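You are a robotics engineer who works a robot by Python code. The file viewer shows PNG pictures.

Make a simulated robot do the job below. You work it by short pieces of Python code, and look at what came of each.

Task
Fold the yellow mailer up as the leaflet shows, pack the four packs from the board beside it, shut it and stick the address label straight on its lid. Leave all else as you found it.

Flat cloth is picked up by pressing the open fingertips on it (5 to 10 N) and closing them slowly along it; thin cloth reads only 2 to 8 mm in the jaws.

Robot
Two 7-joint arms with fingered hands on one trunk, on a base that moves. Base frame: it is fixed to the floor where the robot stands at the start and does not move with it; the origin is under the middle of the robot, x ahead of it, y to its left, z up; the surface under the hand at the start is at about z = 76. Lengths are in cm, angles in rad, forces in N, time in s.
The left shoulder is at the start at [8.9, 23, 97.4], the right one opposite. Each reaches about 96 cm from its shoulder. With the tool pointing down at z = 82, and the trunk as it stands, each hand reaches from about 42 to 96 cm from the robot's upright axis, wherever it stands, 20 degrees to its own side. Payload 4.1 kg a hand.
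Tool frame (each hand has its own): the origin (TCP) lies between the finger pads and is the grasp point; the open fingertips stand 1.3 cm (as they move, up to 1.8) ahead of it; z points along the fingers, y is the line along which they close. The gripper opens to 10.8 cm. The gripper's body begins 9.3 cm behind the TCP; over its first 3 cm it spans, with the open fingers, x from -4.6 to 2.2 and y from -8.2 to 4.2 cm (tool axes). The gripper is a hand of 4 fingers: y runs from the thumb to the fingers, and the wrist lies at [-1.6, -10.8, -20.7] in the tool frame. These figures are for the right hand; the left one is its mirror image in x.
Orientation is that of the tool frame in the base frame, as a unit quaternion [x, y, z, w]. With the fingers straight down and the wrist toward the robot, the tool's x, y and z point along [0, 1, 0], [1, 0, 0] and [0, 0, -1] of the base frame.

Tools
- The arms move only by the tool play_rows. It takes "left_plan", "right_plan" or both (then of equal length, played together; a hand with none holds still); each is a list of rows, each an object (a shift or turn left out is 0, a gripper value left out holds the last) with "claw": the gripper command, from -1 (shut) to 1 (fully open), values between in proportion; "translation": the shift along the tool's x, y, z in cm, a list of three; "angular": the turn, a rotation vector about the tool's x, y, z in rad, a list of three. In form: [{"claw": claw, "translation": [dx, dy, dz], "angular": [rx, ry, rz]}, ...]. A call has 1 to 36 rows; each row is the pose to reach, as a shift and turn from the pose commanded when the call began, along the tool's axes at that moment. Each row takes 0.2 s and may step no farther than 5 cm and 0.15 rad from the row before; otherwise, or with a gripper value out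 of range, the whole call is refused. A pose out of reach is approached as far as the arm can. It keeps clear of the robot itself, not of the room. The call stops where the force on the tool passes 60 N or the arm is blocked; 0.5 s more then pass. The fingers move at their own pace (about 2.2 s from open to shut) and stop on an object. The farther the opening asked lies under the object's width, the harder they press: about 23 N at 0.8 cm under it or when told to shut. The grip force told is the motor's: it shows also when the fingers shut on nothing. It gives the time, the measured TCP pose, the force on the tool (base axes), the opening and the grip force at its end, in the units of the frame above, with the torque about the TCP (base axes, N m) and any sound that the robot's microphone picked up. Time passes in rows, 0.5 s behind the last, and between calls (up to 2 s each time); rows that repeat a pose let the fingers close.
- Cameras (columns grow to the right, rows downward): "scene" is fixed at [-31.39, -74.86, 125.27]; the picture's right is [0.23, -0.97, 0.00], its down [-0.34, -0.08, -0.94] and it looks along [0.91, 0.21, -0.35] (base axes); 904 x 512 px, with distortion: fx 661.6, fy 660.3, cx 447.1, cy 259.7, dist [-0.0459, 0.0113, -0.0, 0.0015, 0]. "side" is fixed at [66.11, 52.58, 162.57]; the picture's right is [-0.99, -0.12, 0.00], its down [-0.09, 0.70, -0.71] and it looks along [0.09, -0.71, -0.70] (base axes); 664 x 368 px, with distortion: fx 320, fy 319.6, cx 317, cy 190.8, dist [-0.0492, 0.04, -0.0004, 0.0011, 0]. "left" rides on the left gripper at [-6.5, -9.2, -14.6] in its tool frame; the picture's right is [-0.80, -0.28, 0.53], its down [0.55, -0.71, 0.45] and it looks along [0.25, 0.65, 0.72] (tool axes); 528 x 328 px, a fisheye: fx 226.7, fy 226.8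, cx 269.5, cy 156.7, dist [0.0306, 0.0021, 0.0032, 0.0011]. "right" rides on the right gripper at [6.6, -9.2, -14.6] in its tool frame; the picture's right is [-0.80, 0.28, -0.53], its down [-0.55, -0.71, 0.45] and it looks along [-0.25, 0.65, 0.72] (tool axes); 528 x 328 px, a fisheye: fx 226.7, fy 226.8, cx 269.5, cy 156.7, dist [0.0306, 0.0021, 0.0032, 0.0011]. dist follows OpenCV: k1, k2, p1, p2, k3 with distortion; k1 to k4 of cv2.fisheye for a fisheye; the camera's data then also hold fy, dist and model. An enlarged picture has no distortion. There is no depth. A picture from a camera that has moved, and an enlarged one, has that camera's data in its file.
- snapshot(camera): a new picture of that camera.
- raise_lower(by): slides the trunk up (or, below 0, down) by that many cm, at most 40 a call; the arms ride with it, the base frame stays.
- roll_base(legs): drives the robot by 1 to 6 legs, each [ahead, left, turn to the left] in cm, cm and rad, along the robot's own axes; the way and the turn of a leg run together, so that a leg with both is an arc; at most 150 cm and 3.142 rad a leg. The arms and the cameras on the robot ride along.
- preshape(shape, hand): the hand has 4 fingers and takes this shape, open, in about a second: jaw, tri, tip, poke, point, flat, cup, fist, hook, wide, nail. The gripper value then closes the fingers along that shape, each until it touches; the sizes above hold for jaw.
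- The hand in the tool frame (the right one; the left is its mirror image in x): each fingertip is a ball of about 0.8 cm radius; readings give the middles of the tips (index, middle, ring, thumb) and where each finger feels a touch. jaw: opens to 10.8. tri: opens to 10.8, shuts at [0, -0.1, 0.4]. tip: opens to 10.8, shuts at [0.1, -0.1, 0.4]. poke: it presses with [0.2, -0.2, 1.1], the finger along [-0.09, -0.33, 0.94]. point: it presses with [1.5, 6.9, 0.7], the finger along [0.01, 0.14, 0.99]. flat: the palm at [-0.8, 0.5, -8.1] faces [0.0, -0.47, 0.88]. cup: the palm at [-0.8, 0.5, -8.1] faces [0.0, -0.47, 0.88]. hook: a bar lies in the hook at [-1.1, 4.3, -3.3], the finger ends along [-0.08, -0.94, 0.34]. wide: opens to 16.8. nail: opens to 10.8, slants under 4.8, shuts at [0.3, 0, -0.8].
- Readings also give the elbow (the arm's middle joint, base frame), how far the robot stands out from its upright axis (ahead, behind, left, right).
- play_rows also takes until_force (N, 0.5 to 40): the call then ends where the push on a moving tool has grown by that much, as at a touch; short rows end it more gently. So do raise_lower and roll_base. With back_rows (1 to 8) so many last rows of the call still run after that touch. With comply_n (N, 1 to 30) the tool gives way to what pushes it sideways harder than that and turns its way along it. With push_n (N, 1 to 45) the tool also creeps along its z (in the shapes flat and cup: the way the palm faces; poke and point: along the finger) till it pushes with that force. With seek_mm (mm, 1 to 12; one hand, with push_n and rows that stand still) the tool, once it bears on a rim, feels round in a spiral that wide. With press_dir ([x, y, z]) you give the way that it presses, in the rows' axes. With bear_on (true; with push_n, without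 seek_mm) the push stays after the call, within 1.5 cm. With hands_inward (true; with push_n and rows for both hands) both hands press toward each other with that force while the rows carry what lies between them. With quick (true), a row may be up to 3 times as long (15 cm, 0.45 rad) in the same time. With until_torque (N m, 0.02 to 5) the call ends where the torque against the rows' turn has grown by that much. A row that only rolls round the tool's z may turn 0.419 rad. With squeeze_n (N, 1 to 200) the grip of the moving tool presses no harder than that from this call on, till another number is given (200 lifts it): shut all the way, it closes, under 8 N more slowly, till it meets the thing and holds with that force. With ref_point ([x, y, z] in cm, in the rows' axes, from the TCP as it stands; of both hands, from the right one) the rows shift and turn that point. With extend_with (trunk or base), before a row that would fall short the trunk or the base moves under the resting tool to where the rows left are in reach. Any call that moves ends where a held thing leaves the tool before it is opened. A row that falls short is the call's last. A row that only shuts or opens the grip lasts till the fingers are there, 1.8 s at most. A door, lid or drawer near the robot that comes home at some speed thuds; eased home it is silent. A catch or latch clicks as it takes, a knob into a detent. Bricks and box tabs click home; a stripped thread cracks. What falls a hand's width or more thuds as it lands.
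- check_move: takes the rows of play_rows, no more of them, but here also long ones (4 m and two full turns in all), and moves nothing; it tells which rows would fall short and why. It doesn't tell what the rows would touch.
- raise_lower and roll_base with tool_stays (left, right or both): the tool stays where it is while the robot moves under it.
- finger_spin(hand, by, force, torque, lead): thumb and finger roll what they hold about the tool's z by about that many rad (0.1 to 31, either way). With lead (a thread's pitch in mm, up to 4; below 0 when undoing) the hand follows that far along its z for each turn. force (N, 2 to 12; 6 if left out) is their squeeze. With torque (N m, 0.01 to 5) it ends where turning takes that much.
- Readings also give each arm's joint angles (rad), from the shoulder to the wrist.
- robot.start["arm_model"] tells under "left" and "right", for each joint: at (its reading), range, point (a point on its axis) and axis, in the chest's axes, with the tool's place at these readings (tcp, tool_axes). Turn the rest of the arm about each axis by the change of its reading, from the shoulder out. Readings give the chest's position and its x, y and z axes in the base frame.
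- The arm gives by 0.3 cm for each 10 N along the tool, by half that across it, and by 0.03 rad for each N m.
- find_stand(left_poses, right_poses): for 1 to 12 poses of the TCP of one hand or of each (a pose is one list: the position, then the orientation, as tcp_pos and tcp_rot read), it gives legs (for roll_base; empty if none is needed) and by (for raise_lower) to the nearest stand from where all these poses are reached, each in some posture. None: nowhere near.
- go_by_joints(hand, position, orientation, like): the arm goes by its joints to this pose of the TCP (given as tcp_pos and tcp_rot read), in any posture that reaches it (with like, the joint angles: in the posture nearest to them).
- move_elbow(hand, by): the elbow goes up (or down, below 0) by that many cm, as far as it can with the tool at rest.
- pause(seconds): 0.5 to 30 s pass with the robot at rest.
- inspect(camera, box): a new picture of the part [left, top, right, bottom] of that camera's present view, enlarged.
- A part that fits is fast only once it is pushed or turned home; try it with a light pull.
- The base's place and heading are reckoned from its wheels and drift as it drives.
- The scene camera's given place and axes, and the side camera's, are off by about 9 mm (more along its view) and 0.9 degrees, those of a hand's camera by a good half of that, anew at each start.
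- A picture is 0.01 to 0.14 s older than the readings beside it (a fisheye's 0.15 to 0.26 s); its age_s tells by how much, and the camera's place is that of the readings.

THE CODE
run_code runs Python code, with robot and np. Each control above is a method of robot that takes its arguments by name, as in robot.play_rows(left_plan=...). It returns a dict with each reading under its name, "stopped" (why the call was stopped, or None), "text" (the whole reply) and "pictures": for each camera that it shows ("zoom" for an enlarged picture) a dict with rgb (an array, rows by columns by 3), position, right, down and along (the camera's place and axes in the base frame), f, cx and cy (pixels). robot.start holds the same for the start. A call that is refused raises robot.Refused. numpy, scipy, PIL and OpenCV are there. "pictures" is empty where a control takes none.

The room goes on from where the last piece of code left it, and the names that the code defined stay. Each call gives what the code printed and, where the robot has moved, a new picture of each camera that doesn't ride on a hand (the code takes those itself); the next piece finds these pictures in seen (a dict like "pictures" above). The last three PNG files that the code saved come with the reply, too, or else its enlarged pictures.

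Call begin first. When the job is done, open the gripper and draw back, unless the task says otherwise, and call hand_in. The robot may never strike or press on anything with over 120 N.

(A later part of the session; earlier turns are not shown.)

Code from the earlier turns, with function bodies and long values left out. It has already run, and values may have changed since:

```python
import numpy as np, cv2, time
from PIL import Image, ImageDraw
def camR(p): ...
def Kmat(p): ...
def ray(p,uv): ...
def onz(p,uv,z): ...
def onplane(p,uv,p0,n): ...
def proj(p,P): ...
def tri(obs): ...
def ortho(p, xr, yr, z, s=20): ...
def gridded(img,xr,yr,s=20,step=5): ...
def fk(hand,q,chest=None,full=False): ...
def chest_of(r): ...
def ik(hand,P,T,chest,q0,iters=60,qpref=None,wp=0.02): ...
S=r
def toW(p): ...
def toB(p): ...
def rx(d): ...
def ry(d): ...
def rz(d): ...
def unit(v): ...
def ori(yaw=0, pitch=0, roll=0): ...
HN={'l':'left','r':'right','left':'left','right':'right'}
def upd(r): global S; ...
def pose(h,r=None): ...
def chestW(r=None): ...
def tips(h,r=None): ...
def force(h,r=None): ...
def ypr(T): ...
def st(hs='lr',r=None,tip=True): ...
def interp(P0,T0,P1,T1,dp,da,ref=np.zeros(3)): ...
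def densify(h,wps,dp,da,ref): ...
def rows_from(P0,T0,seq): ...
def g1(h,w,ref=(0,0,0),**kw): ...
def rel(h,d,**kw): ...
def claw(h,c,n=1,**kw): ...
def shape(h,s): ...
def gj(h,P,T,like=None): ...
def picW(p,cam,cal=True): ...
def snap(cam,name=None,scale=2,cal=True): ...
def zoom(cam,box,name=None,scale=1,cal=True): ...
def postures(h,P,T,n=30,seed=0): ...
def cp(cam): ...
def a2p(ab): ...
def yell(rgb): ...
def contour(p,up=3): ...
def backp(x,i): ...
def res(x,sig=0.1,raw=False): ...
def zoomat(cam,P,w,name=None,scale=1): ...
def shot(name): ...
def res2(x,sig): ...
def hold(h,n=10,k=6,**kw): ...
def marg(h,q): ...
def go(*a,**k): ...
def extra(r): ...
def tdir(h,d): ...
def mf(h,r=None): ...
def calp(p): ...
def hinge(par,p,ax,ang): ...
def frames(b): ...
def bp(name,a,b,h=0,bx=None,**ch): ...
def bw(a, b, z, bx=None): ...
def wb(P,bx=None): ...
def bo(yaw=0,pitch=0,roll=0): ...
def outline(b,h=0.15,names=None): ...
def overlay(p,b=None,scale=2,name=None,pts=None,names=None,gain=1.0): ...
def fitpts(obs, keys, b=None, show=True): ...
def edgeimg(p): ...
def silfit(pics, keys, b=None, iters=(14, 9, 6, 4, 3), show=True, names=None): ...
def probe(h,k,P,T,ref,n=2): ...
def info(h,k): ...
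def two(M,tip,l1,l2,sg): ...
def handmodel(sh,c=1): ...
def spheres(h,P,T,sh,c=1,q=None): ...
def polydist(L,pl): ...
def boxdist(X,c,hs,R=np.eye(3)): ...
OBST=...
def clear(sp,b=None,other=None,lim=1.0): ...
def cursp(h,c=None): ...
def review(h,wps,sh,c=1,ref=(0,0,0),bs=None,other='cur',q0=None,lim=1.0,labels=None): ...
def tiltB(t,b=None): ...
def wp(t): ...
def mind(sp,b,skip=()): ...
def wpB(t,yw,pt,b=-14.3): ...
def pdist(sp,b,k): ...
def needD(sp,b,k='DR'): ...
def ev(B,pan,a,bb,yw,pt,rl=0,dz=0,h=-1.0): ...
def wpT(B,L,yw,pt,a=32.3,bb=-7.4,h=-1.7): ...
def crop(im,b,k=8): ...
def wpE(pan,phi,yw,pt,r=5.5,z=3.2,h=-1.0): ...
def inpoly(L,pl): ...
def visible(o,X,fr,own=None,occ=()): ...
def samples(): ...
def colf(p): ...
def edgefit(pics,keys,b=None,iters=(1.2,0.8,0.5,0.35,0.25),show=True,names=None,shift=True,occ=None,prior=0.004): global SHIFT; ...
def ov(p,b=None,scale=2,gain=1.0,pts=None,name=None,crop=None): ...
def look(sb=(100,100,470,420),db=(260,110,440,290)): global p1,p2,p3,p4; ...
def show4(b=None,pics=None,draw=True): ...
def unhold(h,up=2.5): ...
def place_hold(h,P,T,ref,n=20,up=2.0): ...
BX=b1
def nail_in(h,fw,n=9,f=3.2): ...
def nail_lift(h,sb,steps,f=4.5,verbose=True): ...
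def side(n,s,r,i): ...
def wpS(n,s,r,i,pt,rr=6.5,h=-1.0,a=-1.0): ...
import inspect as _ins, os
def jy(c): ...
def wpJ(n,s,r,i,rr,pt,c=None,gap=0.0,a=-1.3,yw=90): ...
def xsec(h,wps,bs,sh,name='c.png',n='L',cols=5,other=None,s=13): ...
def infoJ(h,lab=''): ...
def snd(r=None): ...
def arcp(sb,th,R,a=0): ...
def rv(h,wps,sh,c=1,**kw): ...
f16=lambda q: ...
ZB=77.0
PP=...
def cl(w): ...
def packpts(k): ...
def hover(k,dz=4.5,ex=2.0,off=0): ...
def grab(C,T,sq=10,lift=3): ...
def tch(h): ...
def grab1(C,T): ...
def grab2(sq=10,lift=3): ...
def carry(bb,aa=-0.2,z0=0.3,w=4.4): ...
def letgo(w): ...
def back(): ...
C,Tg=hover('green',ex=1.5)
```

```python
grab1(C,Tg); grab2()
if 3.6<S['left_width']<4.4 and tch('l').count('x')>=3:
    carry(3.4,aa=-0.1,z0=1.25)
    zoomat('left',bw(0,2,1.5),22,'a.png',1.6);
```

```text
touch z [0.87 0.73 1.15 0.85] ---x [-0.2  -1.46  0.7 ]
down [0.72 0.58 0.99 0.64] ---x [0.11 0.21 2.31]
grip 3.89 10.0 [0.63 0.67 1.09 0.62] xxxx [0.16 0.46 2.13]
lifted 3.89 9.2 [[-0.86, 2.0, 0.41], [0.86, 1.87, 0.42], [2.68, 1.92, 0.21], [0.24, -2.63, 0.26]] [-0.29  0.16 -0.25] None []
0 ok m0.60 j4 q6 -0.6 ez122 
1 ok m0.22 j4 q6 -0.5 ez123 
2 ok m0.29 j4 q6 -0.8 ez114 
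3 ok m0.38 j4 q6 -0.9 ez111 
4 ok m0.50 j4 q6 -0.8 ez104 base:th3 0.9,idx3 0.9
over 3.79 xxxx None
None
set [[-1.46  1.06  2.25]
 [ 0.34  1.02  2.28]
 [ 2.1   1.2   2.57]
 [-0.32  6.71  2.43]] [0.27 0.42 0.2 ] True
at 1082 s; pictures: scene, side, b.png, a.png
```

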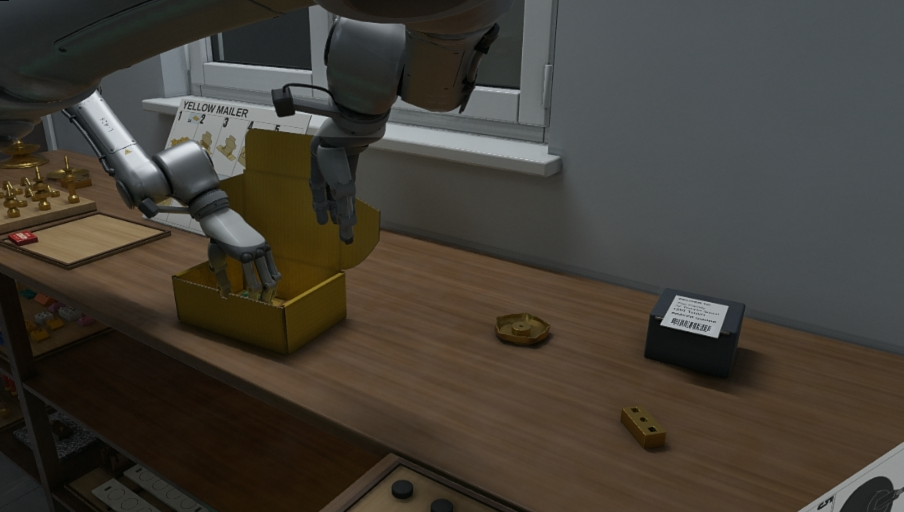

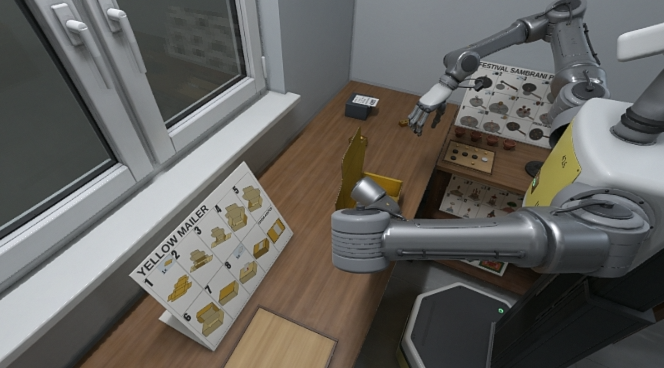

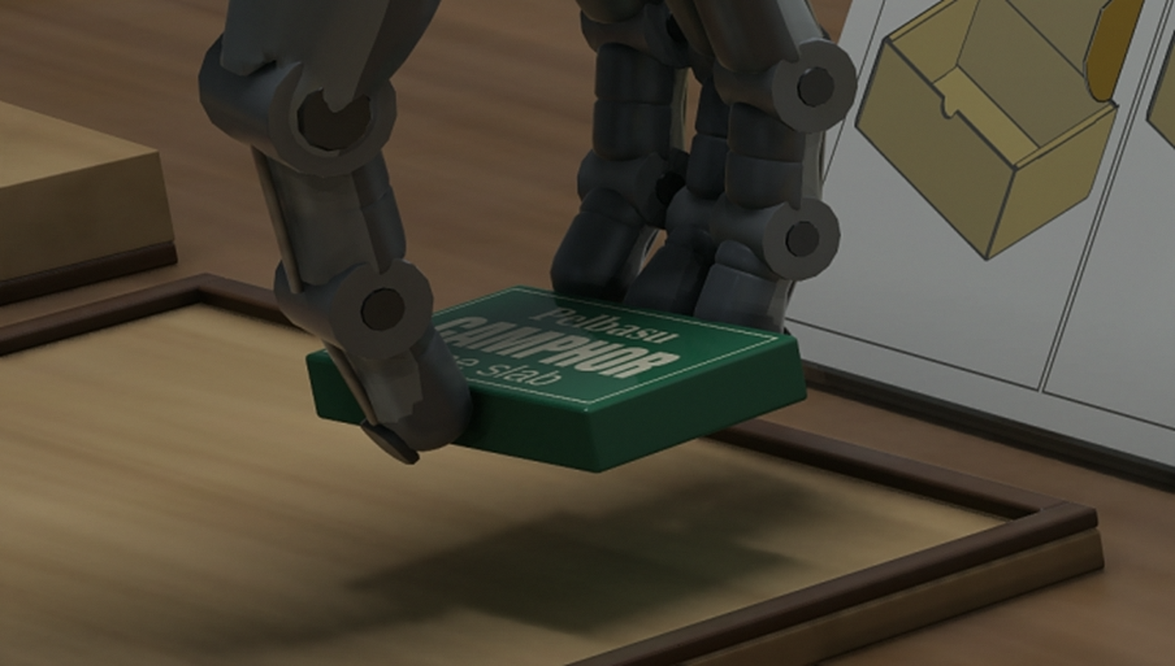

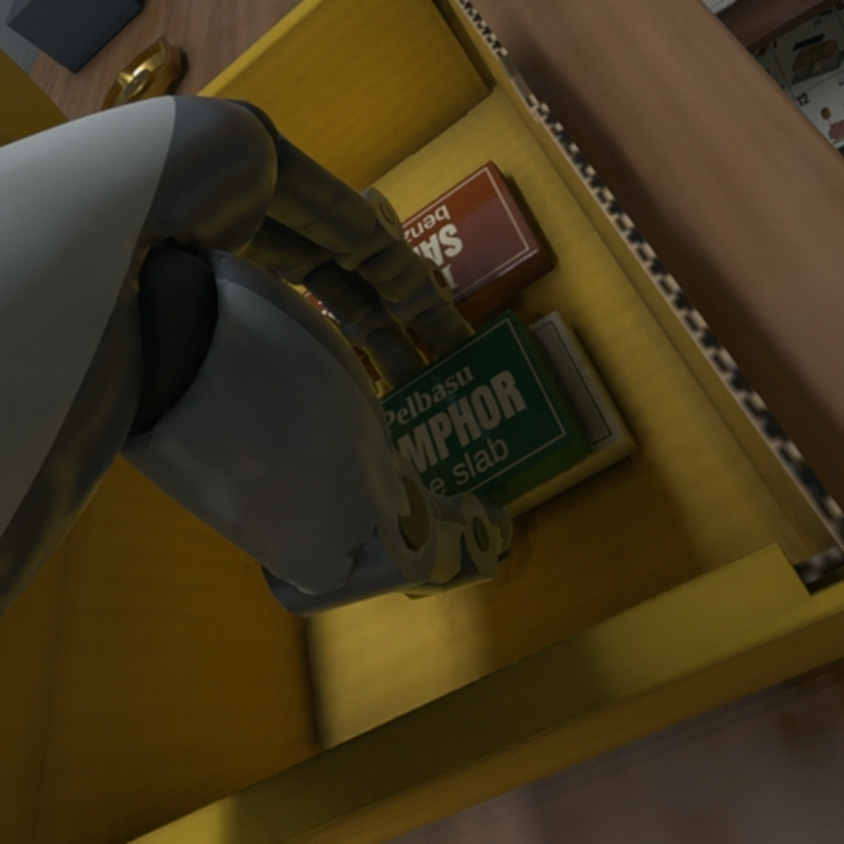

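```python
rel('l',[0,0,0.03]); letgo(4.4)
back()
Image.open('a.png').save('c.png')
C,Tg=hover('red',ex=2.0)
```

```text
open 4.88 ---- [0.06 0.07 0.4 ]
---- [-0.28 -0.96 -0.4 ]
[]
0 ok m0.23 j4 q6 -0.5 ez123 
1 ok m0.20 j4 q6 -0.5 ez123 
0 ok m0.57 j4 q6 -0.2 ez130 
1 ok m0.65 j4 q6 -0.0 ez126 board:th3 1.0,idx3 1.0
2 ok m0.75 j4 q6 -0.0 ez121 table:th3 0.9,idx3 0.9 | board:th3 -1.9,idx3 -1.8
at 1096 s; pictures: scene, side, c.png, a.png, b.png
```

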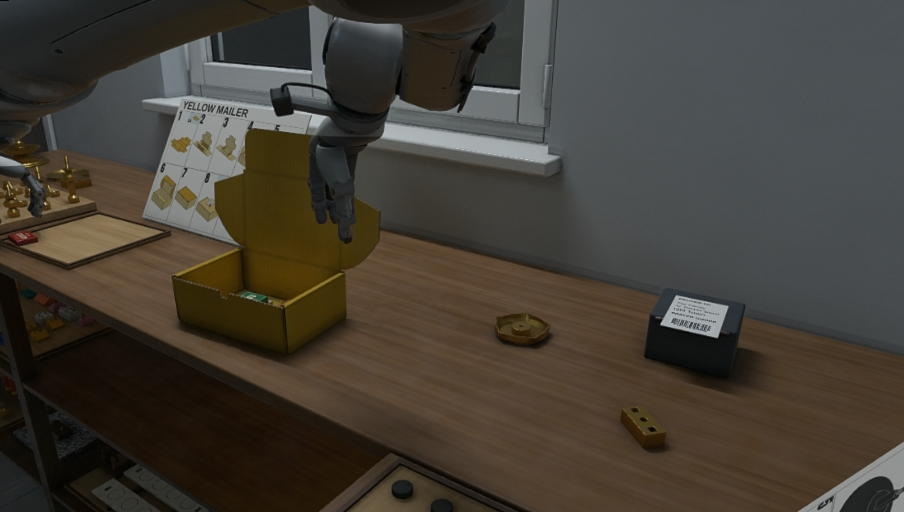

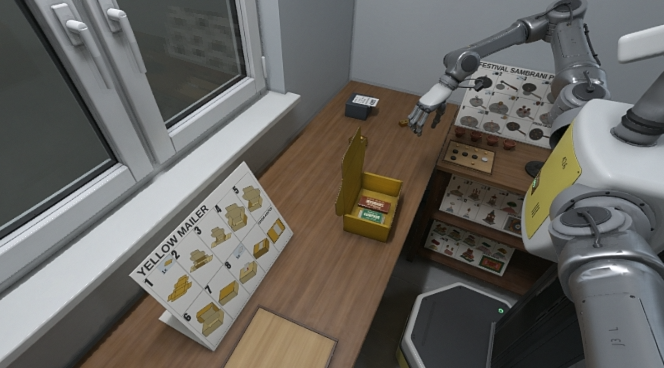

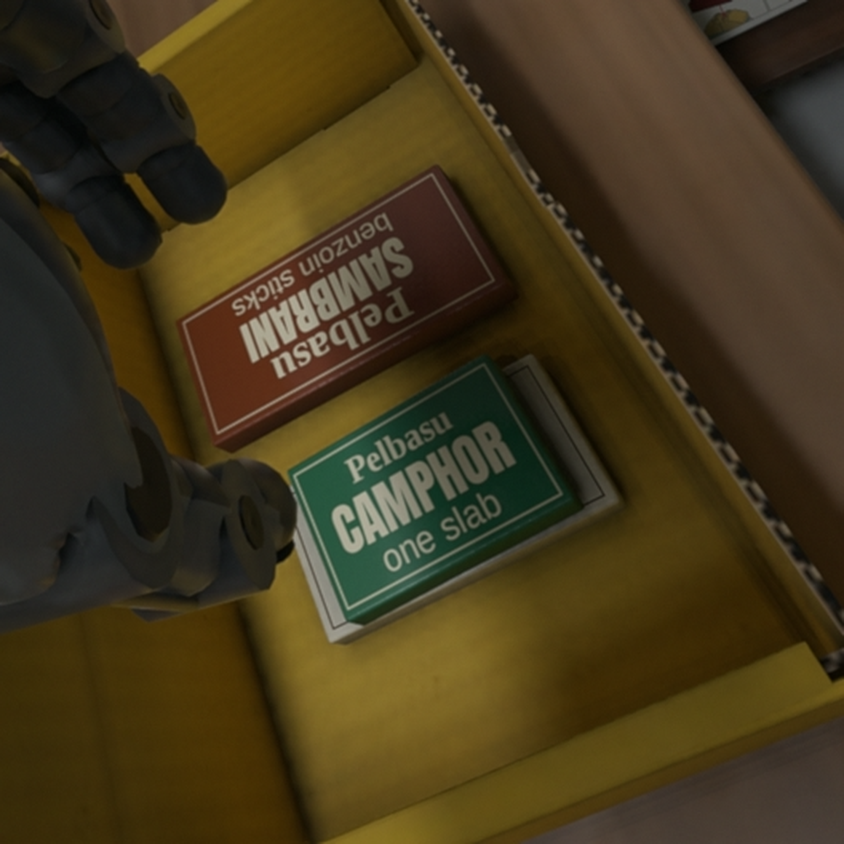

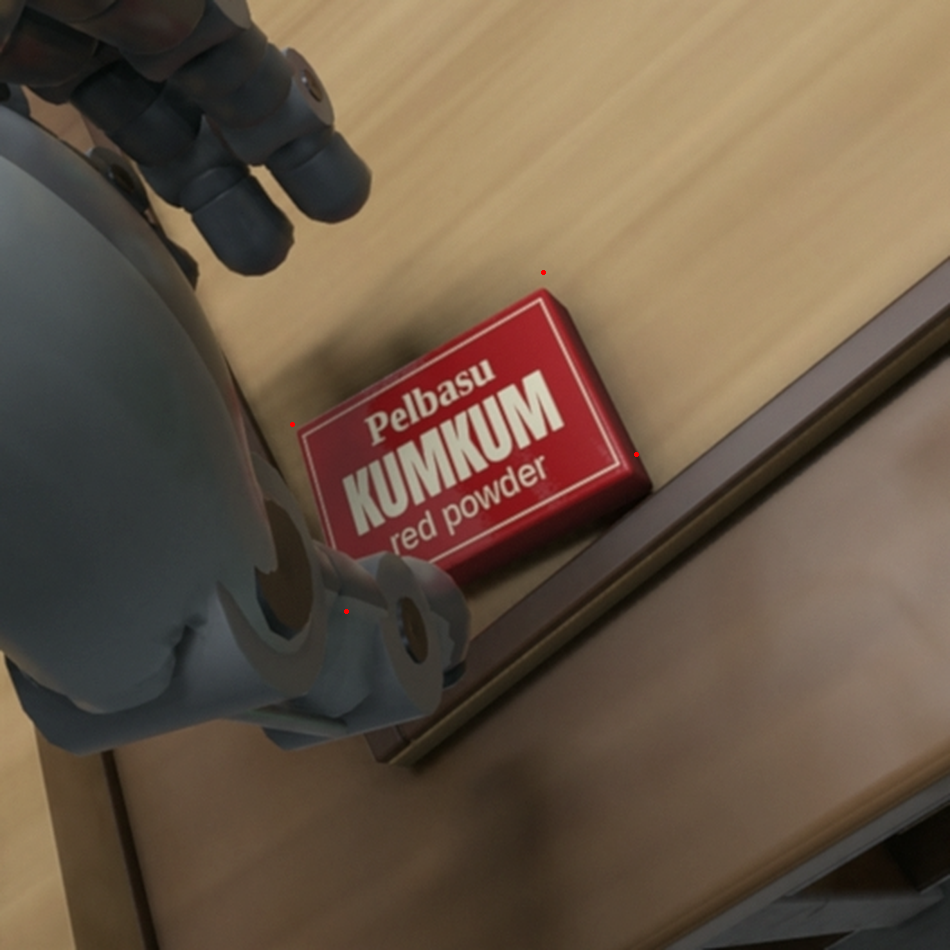

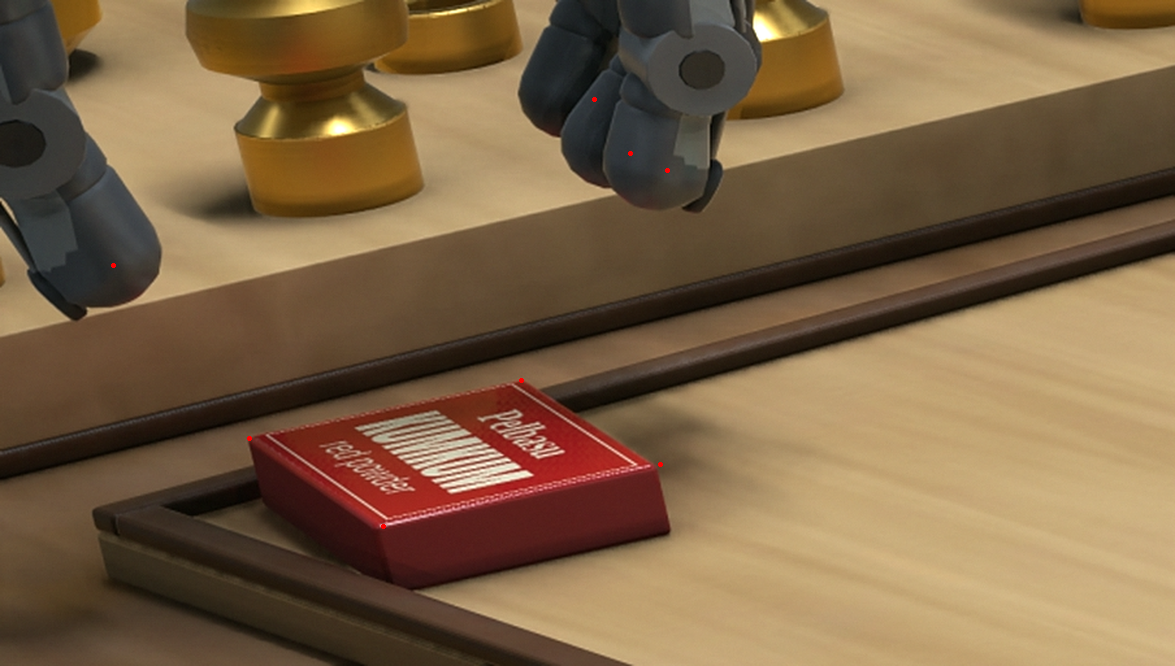

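```python
e1=rz(PP['red'][2])@np.array([1.,0,0])
C=C-0.1*e1
grab1(C,Tg)
print(tips('l'))
zt=tips('l')[3,2]-ZB
rel('l',[0,0,max(0.08,1.08-zt)],hold=1)
for i in range(5):
    rel('l',e1*0.5,dp=0.25); print(tips('l')[3]-[0,0,ZB],tch('l'),force('l'))
    if np.linalg.norm(force('l'))>4: break
rel('l',-e1*0.55,dp=0.3,hold=2)
P=pose('l')[0]; zr=zoomat('left',P,16,'a.png',1.6); zs=zoomat('scene',P,22,'b.png',1.3)
```

```text
touch z [0.71 0.69 1.09 0.6 ] ---x [-1.07 -0.29  0.3 ]
[[58.14 62.83 77.71]
 [58.43 64.75 77.69]
 [58.75 66.32 78.09]
 [50.97 64.9  77.6 ]]
[51.36 64.87  1.17] ---- [-0.62 -0.34 -0.1 ]
[51.97 64.9   1.19] ---- [-0.41 -0.05 -0.1 ]
[52.39 64.81  1.13] ---- [ 0.54 -0.01 -0.5 ]
[52.98 64.85  1.38] ---- [-0.78 -0.19 -0.1 ]
[53.46 64.7   1.26] ---- [-0.35  0.08 -0.3 ]
at 1105 s; pictures: scene, side, a.png, b.png
```

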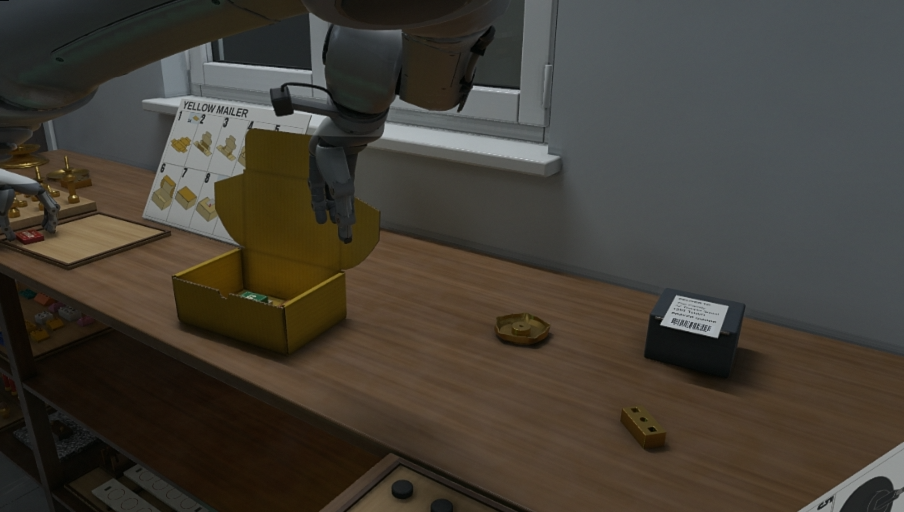

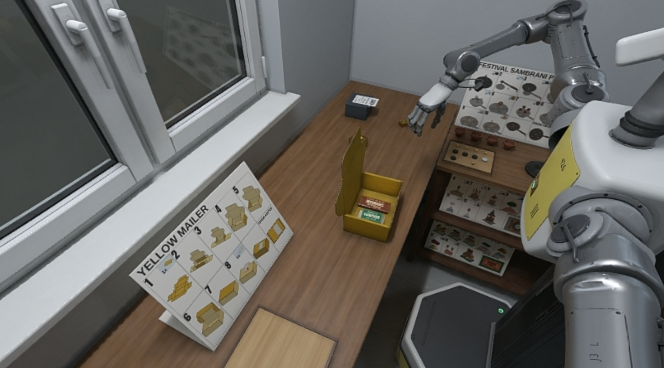

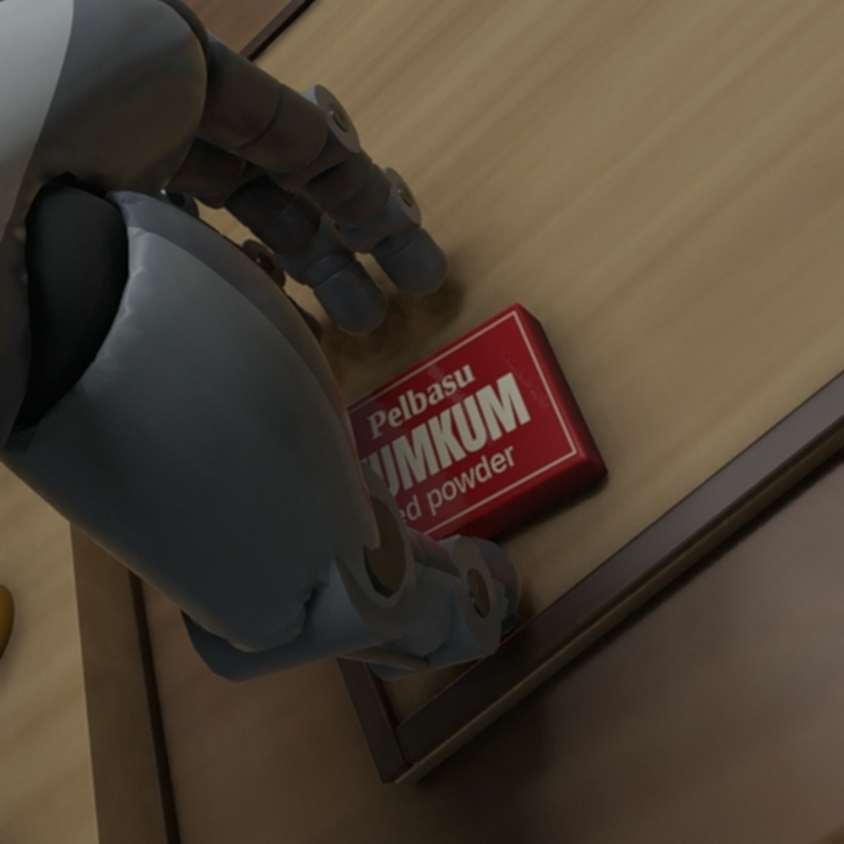

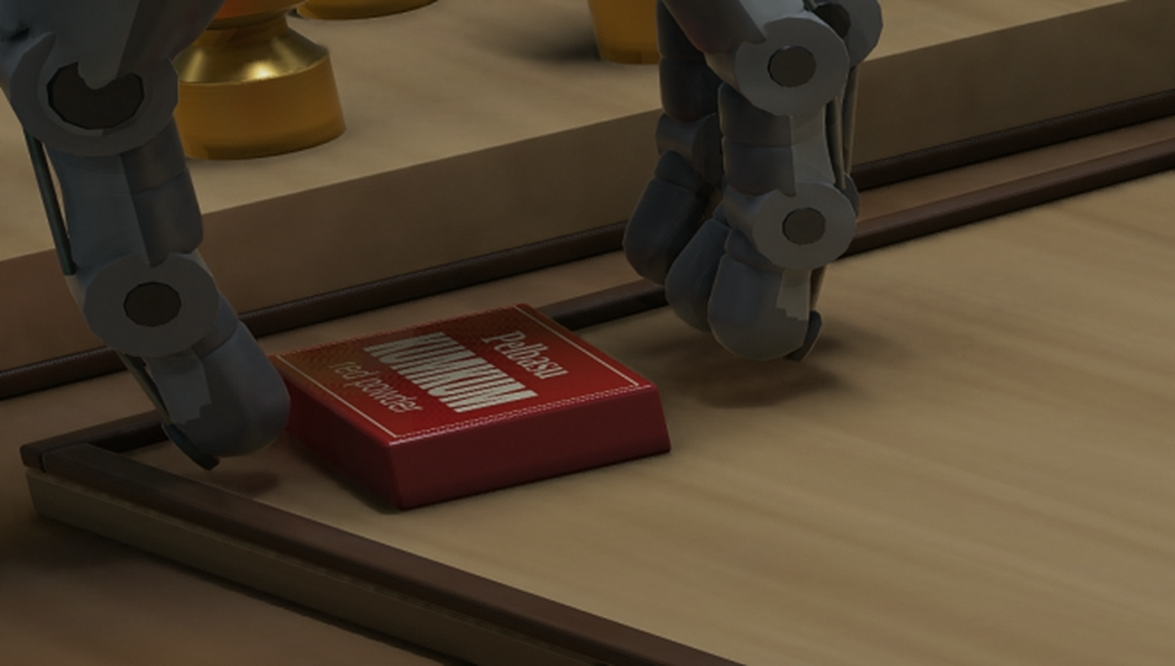

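```python
rel('l',e1*0.25,hold=1)
rel('l',[0,0,-1.2],dp=0.2,until_force=2); print(tips('l')[:,2]-ZB)
grab2()
if 3.0<S['left_width']<4.0 and tch('l').count('x')>=3:
    carry(-3.2,aa=0.2,z0=1.45,w=3.9)
    zoomat('left',bw(0,-1,1.5),22,'a.png',1.6);
```

```text
[0.83 0.82 1.23 0.77]
down [0.79 0.79 1.2  0.75] ---x [0.36 0.36 2.12]
grip 3.44 10.1 [0.75 0.8  1.14 0.77] xxxx [-0.49  0.36  2.  ]
lifted 3.44 9.5 [[-0.85, 1.6, 0.43], [0.95, 1.59, 0.37], [2.77, 1.59, 0.07], [0.28, -2.38, 0.31]] [ 0.2  -0.14 -0.32] None []
0 ok m0.62 j4 q6 -0.2 ez128 
1 ok m0.22 j4 q6 -0.6 ez119 
2 ok m0.39 j4 q6 -1.0 ez108 
3 ok m0.50 j4 q6 -1.0 ez107 
4 ok m0.62 j4 q6 -0.9 ez101 base:th3 1.1,idx3 1.1 | EBR:mid2 1.0,mid1 1.0 | RR:mid2 1.0,mid1 1.0 | IR:mid2 0.7,mid1 0.7
over 3.32 xxxx None
None
set [[-1.17 -5.35  2.4 ]
 [ 0.65 -5.36  2.41]
 [ 2.57 -5.39  2.85]
 [-0.06 -0.15  2.48]] [0.08 1.21 0.5 ] True
at 1129 s; pictures: scene, side, b.png, a.png
```

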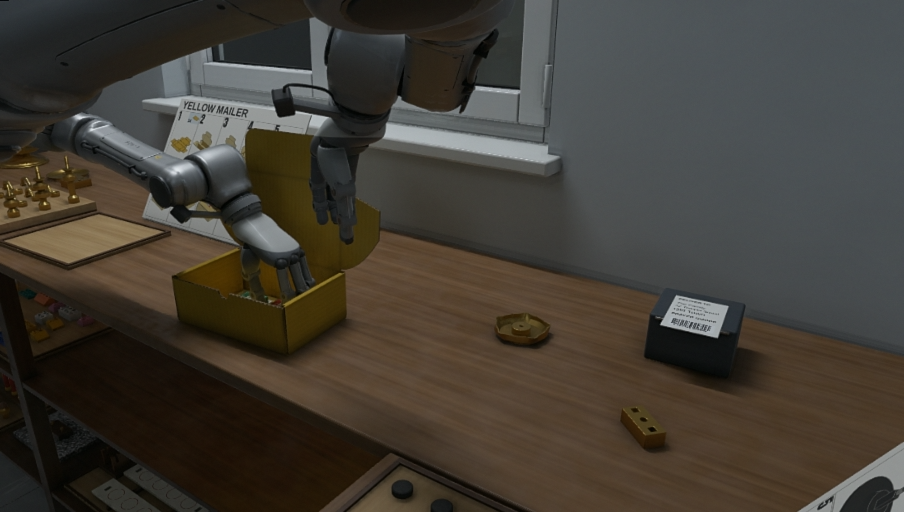

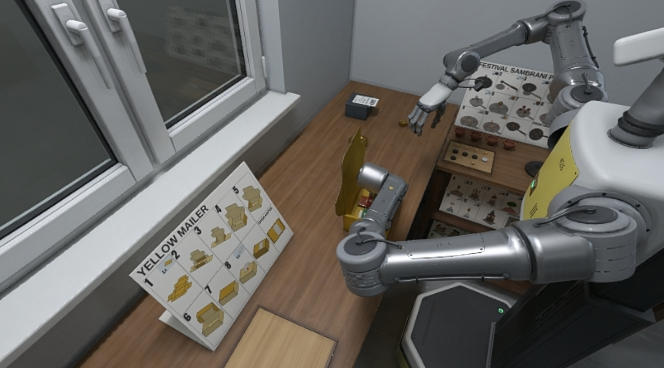

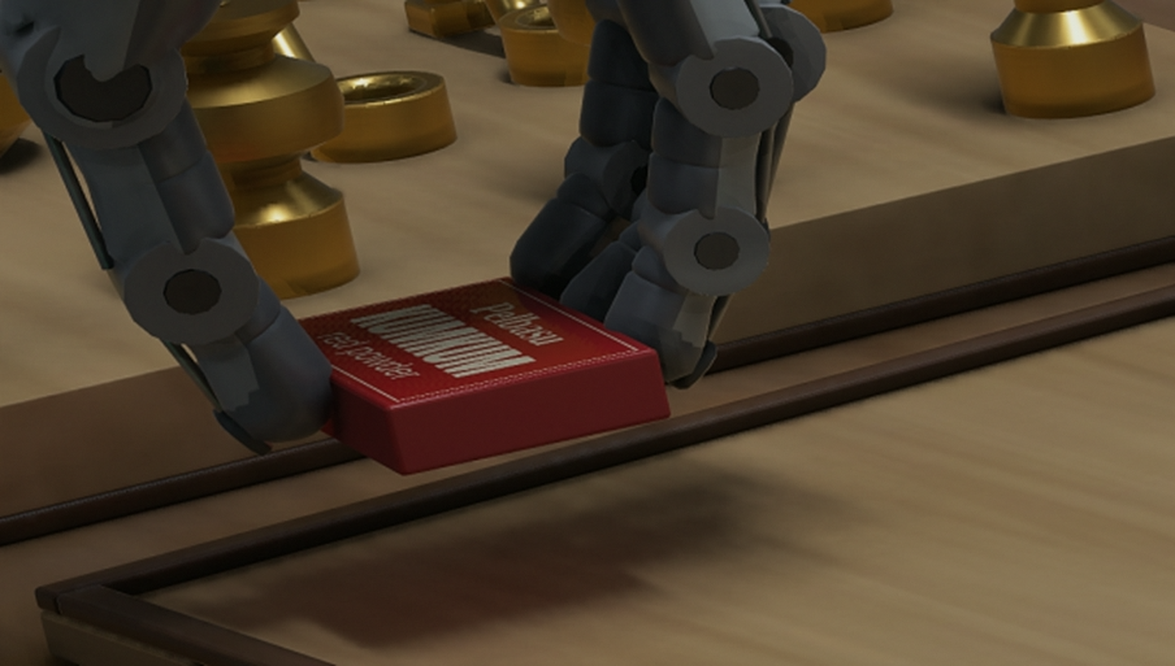

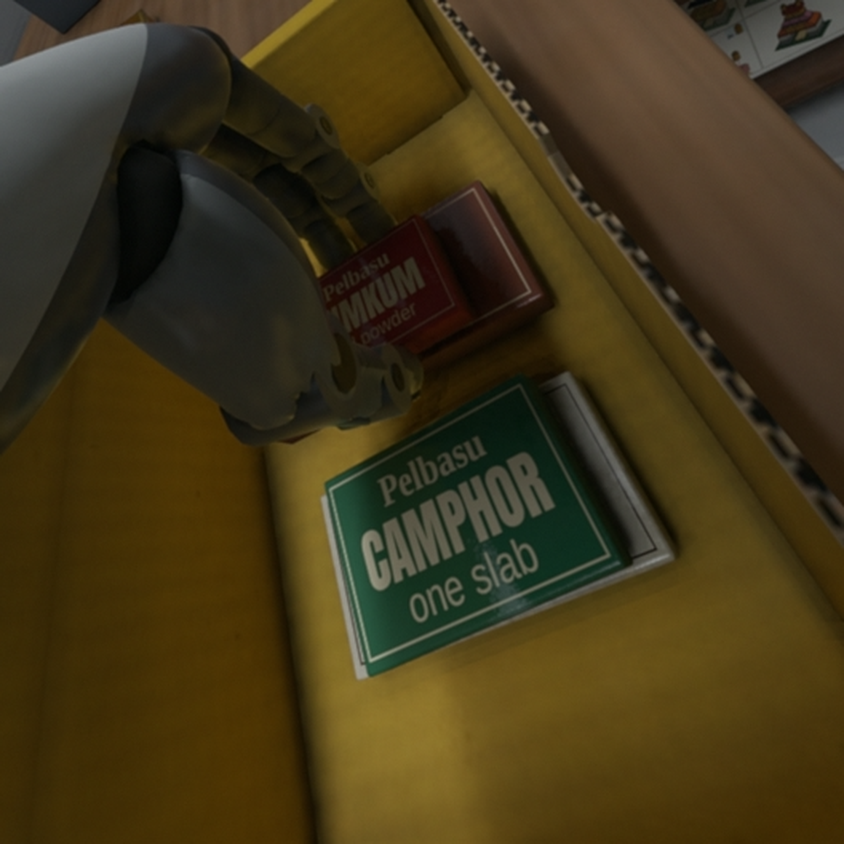

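```python
rel('l',[0,0,0.03]); letgo(3.9); st('l')
Image.open('a.png').save('c.png')
zt=zoomat('left',bw(0,10.3,0.3),12,'d.png',1.6)
go(l=(bw(-1.5,12,14),bo(-85,5)),dp=2.5,hold=2,squeeze_n=200)
pics=look((130,100,500,400)); b=edgefit(pics,['u','v','yaw','B','L','F','DL','DR','T'],BX,iters=(1.2,0.8,0.5,0.35,0.25)); BX.update(b)
A=np.array(Image.open('c.png'));B_=np.array(Image.open('d.png'));Image.fromarray(np.hstack([A,B_])).save('c.png'); os.remove('d.png')
show4(b)
```

```text
open 4.65 ---- [-0.11 -0.11  0.42]
---- [ 0.02 -0.63  0.3 ]
[]
l P [60.86 -6.73 90.9 ] ypr [-83.4   1.1   0.1] F [ 0.2 -0.2 -0.2] w 4.65 gf 0.1 jaw q [ 1.31  0.71 -1.34  2.07  1.26 -0.84  0.21] elb [ 52.  38. 114.]
   tips [[60.3, -9.79, 90.55], [62.21, -9.63, 90.59], [63.92, -9.46, 90.98], [60.84, -3.62, 90.47]]
   >> None ['left_mean force: [-0.41, 0.07, 0.14]', 'right_mean force: [-0.03, -0.04, -0.33]']
{'u': 60.84, 'v': -3.37, 'yaw': 6.73, 'B': 83.9, 'L': 0.18, 'F': 89.14, 'DL': -1.54, 'DR': -1.95, 'T': 0.86} n 1533 med 0.042 cam shifts {'right': [0.08, -0.3, 0.15], 'left': [-0.05, -0.07, 0.17], 'scene': [-0.02, 0.03, -0.17], 'side': [0.01, 0.02, 0.01]}
at 1137 s; pictures: scene, side, c.png, a.png, b.png
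```

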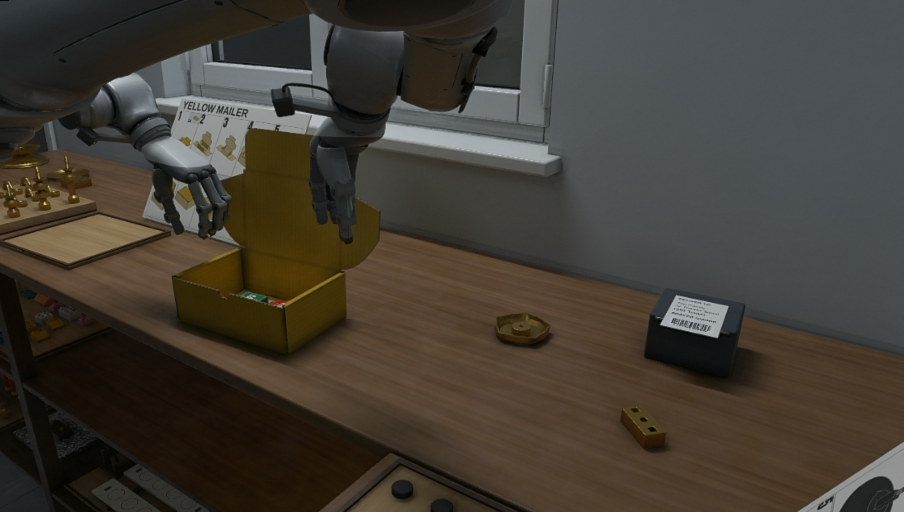

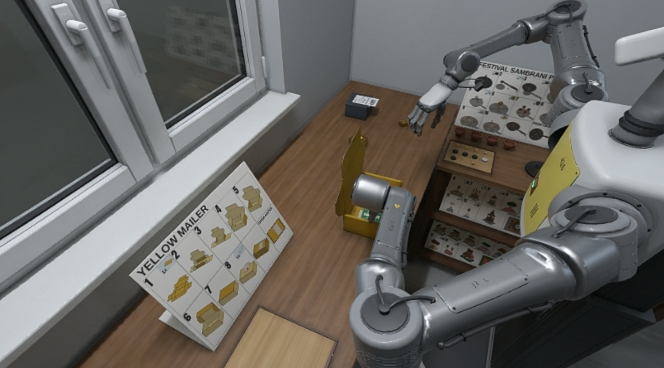

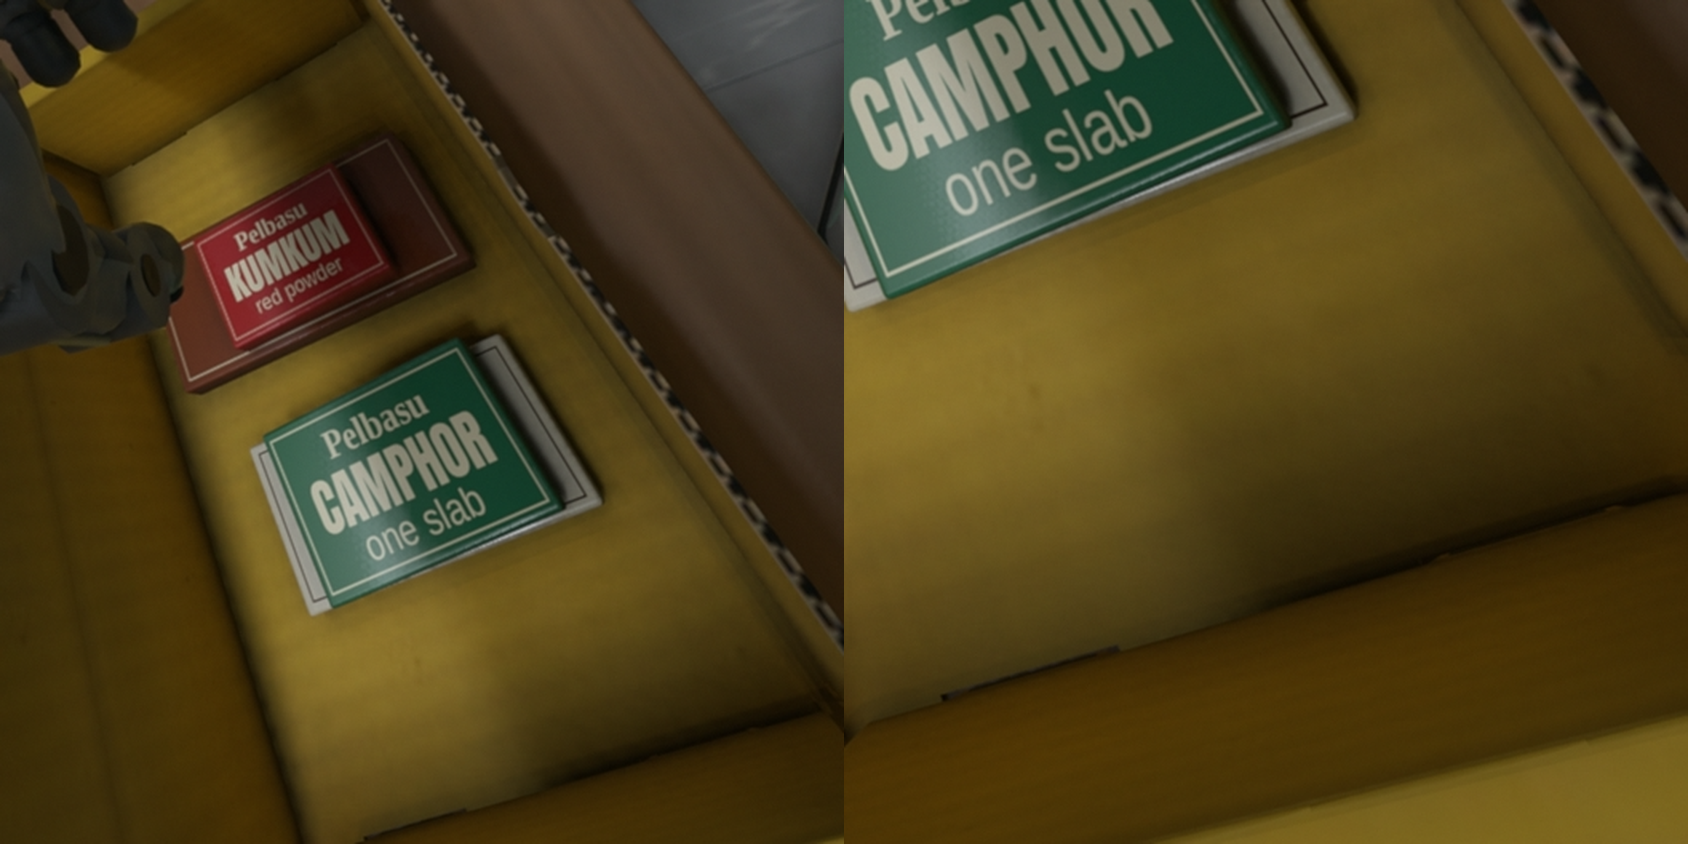

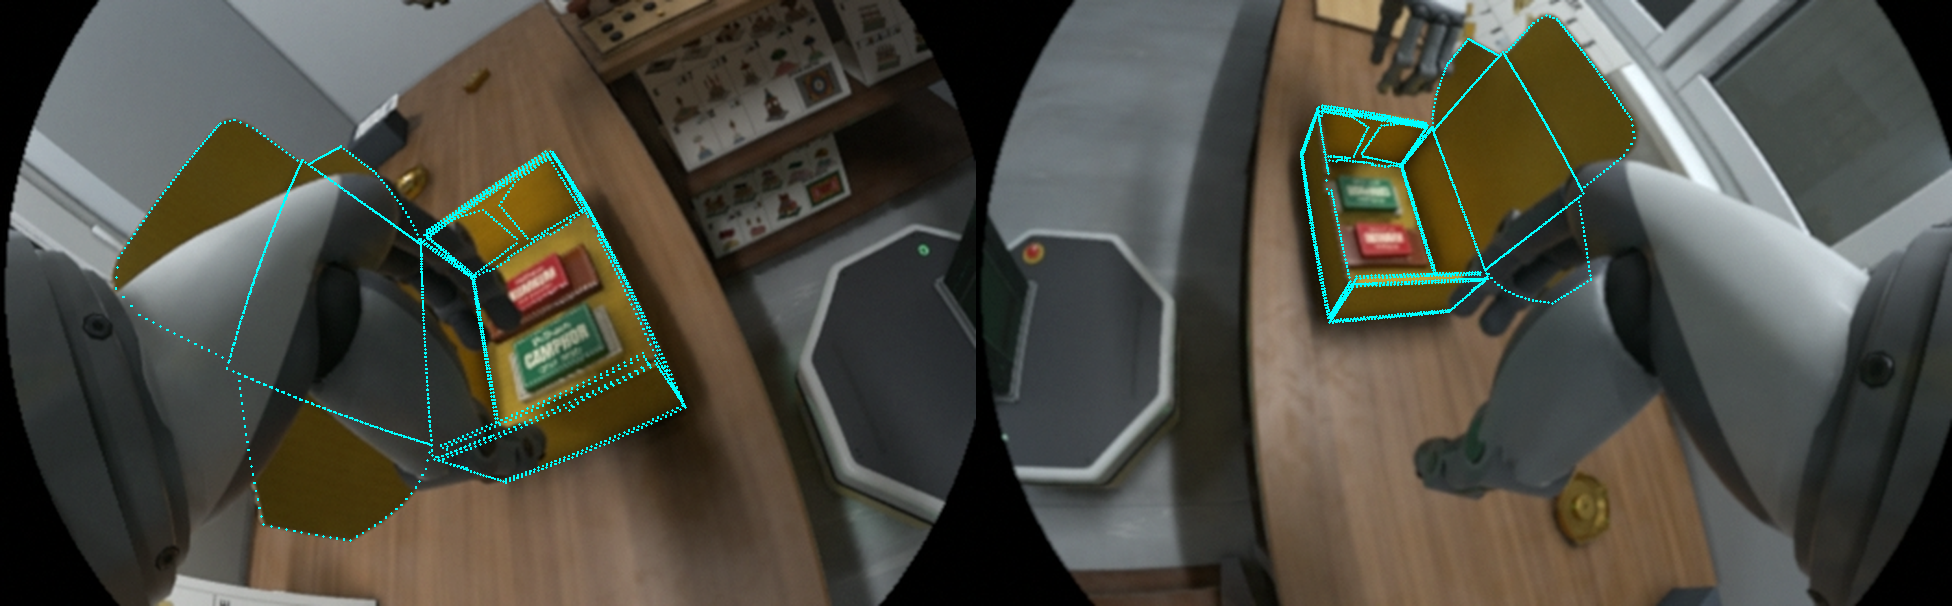

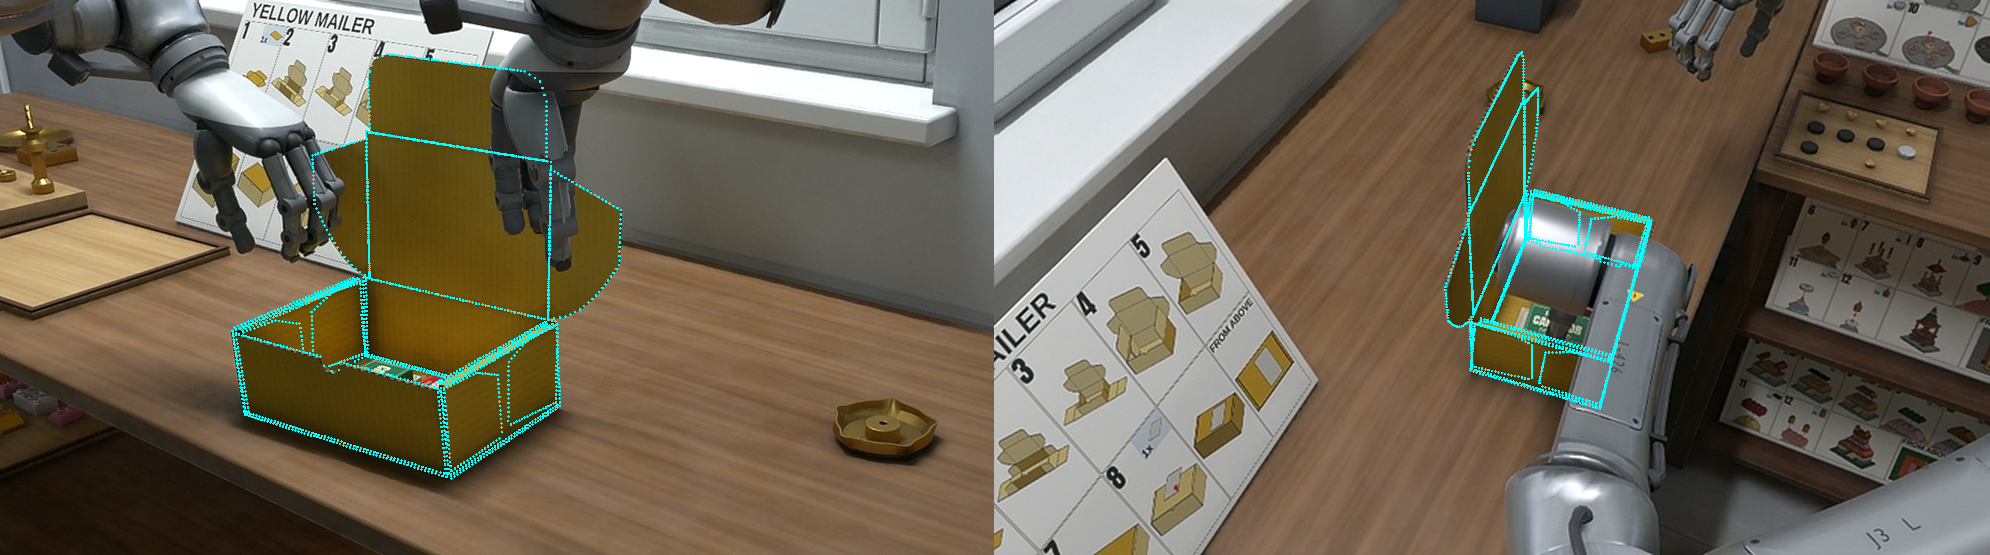

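```python
PIN=np.array([0.3,0,0.3]); PINR=np.array([-0.3,0,0.3])
Th=bo(-90,3); Hp=bw(-2.2,11.0,5.8)
qL=review('l',[(Hp+[0,0,7],Th),(Hp,Th)],'jaw',-0.4,ref=PIN,lim=1.5)
spL=spheres('l',Hp-Th@PIN,Th,'jaw',-0.8,qL)
def wpTk(L,T,lead,r=5.8,bb=-4.5,B=None,out=0):
    B=BX['B'] if B is None else B
    return (bp('T',28.74+r+out,bb,0,B=B,L=L,T=T),bo(0,(B-90)+L+T+lead))
PT=[(0,1,0),(3,8,12),(2,18,12),(0,30,8),(-3,42,4),(-6,55,0),(-9,68,-4),(-11,80,-8),(-12,90,-10),(-13,98,-12)]
Wa=[(bw(-3,-16,27),bo(30,10)),(bw(3,-7,33),bo(5,0)),wpTk(0,1,0,out=5)]
q=review('r',Wa,'jaw',-0.2,ref=PINR,other=spL,lim=2)
q=review('r',[wpTk(*p) for p in PT],'jaw',-0.95,ref=PINR,other=spL,lim=2,q0=q,bs=[dict(BX,L=p[0],T=p[1]) for p in PT],labels=[str(p) for p in PT]); print(q)
st()
```

```text
0 ok m0.22 j4 q6 -0.7 ez114 
1 ok m0.30 j4 q6 -0.7 ez108 EBL:ring3 1.5 | EFL:idx3 1.4,mid3 1.4 | SL:th3 1.1 | IL:ring3 1.0,idx3 1.1
0 NO m0.40 j7 q6 0.3 ez128 
1 NO m0.40 j7 q6 0.2 ez127 
2 NO m0.40 j7 q6 0.2 ez125 
(0, 1, 0) ok m0.44 j4 q6 -1.0 ez137 T:th3 -0.1,mid3 -0.0
(3, 8, 12) ok m0.19 j4 q6 -1.3 ez128 T:ring3 -0.1,th3 -0.1
(2, 18, 12) ok m0.14 j4 q6 -1.5 ez123 T:ring3 -0.1,th3 -0.1
(0, 30, 8) ok m0.12 j4 q6 -1.5 ez118 T:th3 -0.1,ring3 -0.1
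(-3, 42, 4) ok m0.14 j4 q6 -1.6 ez114 T:th3 -0.1,ring3 -0.0
(-6, 55, 0) ok m0.17 j4 q6 -1.6 ez108 T:th3 -0.1,idx3 -0.0
(-9, 68, -4) ok m0.23 j4 q6 -1.5 ez102 T:th3 -0.1,idx3 -0.0
(-11, 80, -8) ok m0.30 j4 q6 -1.4 ez97 T:th3 -0.1,idx3 -0.0
(-12, 90, -10) ok m0.39 j4 q6 -1.3 ez93 T:th3 -0.1,idx3 -0.0
(-13, 98, -12) ok m0.46 j4 q6 -1.2 ez91 T:th3 -0.1,idx3 -0.1
[ 0.55  0.65 -1.14  2.05 -1.06 -1.22  1.62]
l P [57.97  8.37 90.11] ypr [-78.    4.9   0. ] F [-0.  -0.2  0.7] w 4.65 gf 0.0 jaw q [ 1.12  1.13 -1.31  2.32  1.26 -0.69  0.11] elb [ 43.  52. 115.]
   tips [[57.7, 5.26, 89.96], [59.59, 5.6, 90.0], [61.28, 5.96, 90.38], [57.67, 11.43, 89.47]]
r P [ 53.08 -28.01  99.37] ypr [56.   0.3 -0.1] F [-1.   0.6 -0.5] w 5.88 gf 0.1 jaw q [ 1.5   1.76 -1.71  2.16 -1.12  0.61  2.6 ] elb [ 25. -60. 130.]
   tips [[54.41, -24.48, 99.03], [55.92, -25.49, 99.06], [57.46, -26.32, 99.39], [51.21, -31.42, 99.06]]
   >> None ['left_mean force: [0.08, 0.23, 0.08]', 'right_mean force: [0.08, -0.21, -0.27]']
at 1137 s; pictures: none, as the robot has not moved
```

```python
def pathq(h,wps,q0,ref,chest=None):
    H=HN[h];q=np.array(q0,float);ms=[];ok=True;chest=chest or chestW();p0=None;Q=[]
    for w in wps:
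        T=w[1];P=np.array(w[0])-T@np.array(ref,float)
        for Pi,Ti in ([(P,T)] if p0 is None else interp(p0,t0,P,T,6,0.3)): q,ep,ea,pts=ik(H,Pi,Ti,chest,q,25)
        p0,t0=P,T; ok&=(ep<.2 and ea<.01); ms.append(marg(h,q)[0]);Q.append(q.copy())
    return ok,min(ms),Q
for yw in (0,):
  WT=[wpTk(0,1,0,out=5)]+[wpTk(*p) for p in PT]
  P0=WT[0][0]-WT[0][1]@PINR
  for m,q,e in postures('r',P0,WT[0][1],n=40):
    ok,mm,Q=pathq('r',WT,q,PINR); print('%.2f'%m,q,e.round(0),ok,'%.2f'%mm,Q[-1])
```

```text
0.85 [ 1.88  0.92 -1.57  1.62 -1.63  1.16 -2.1 ] [ 49. -39. 135.] False 0.04 [ 2.16  0.09 -2.5   2.15 -2.75  1.81 -0.11]
at 1137 s; pictures: none, as the robot has not moved
```

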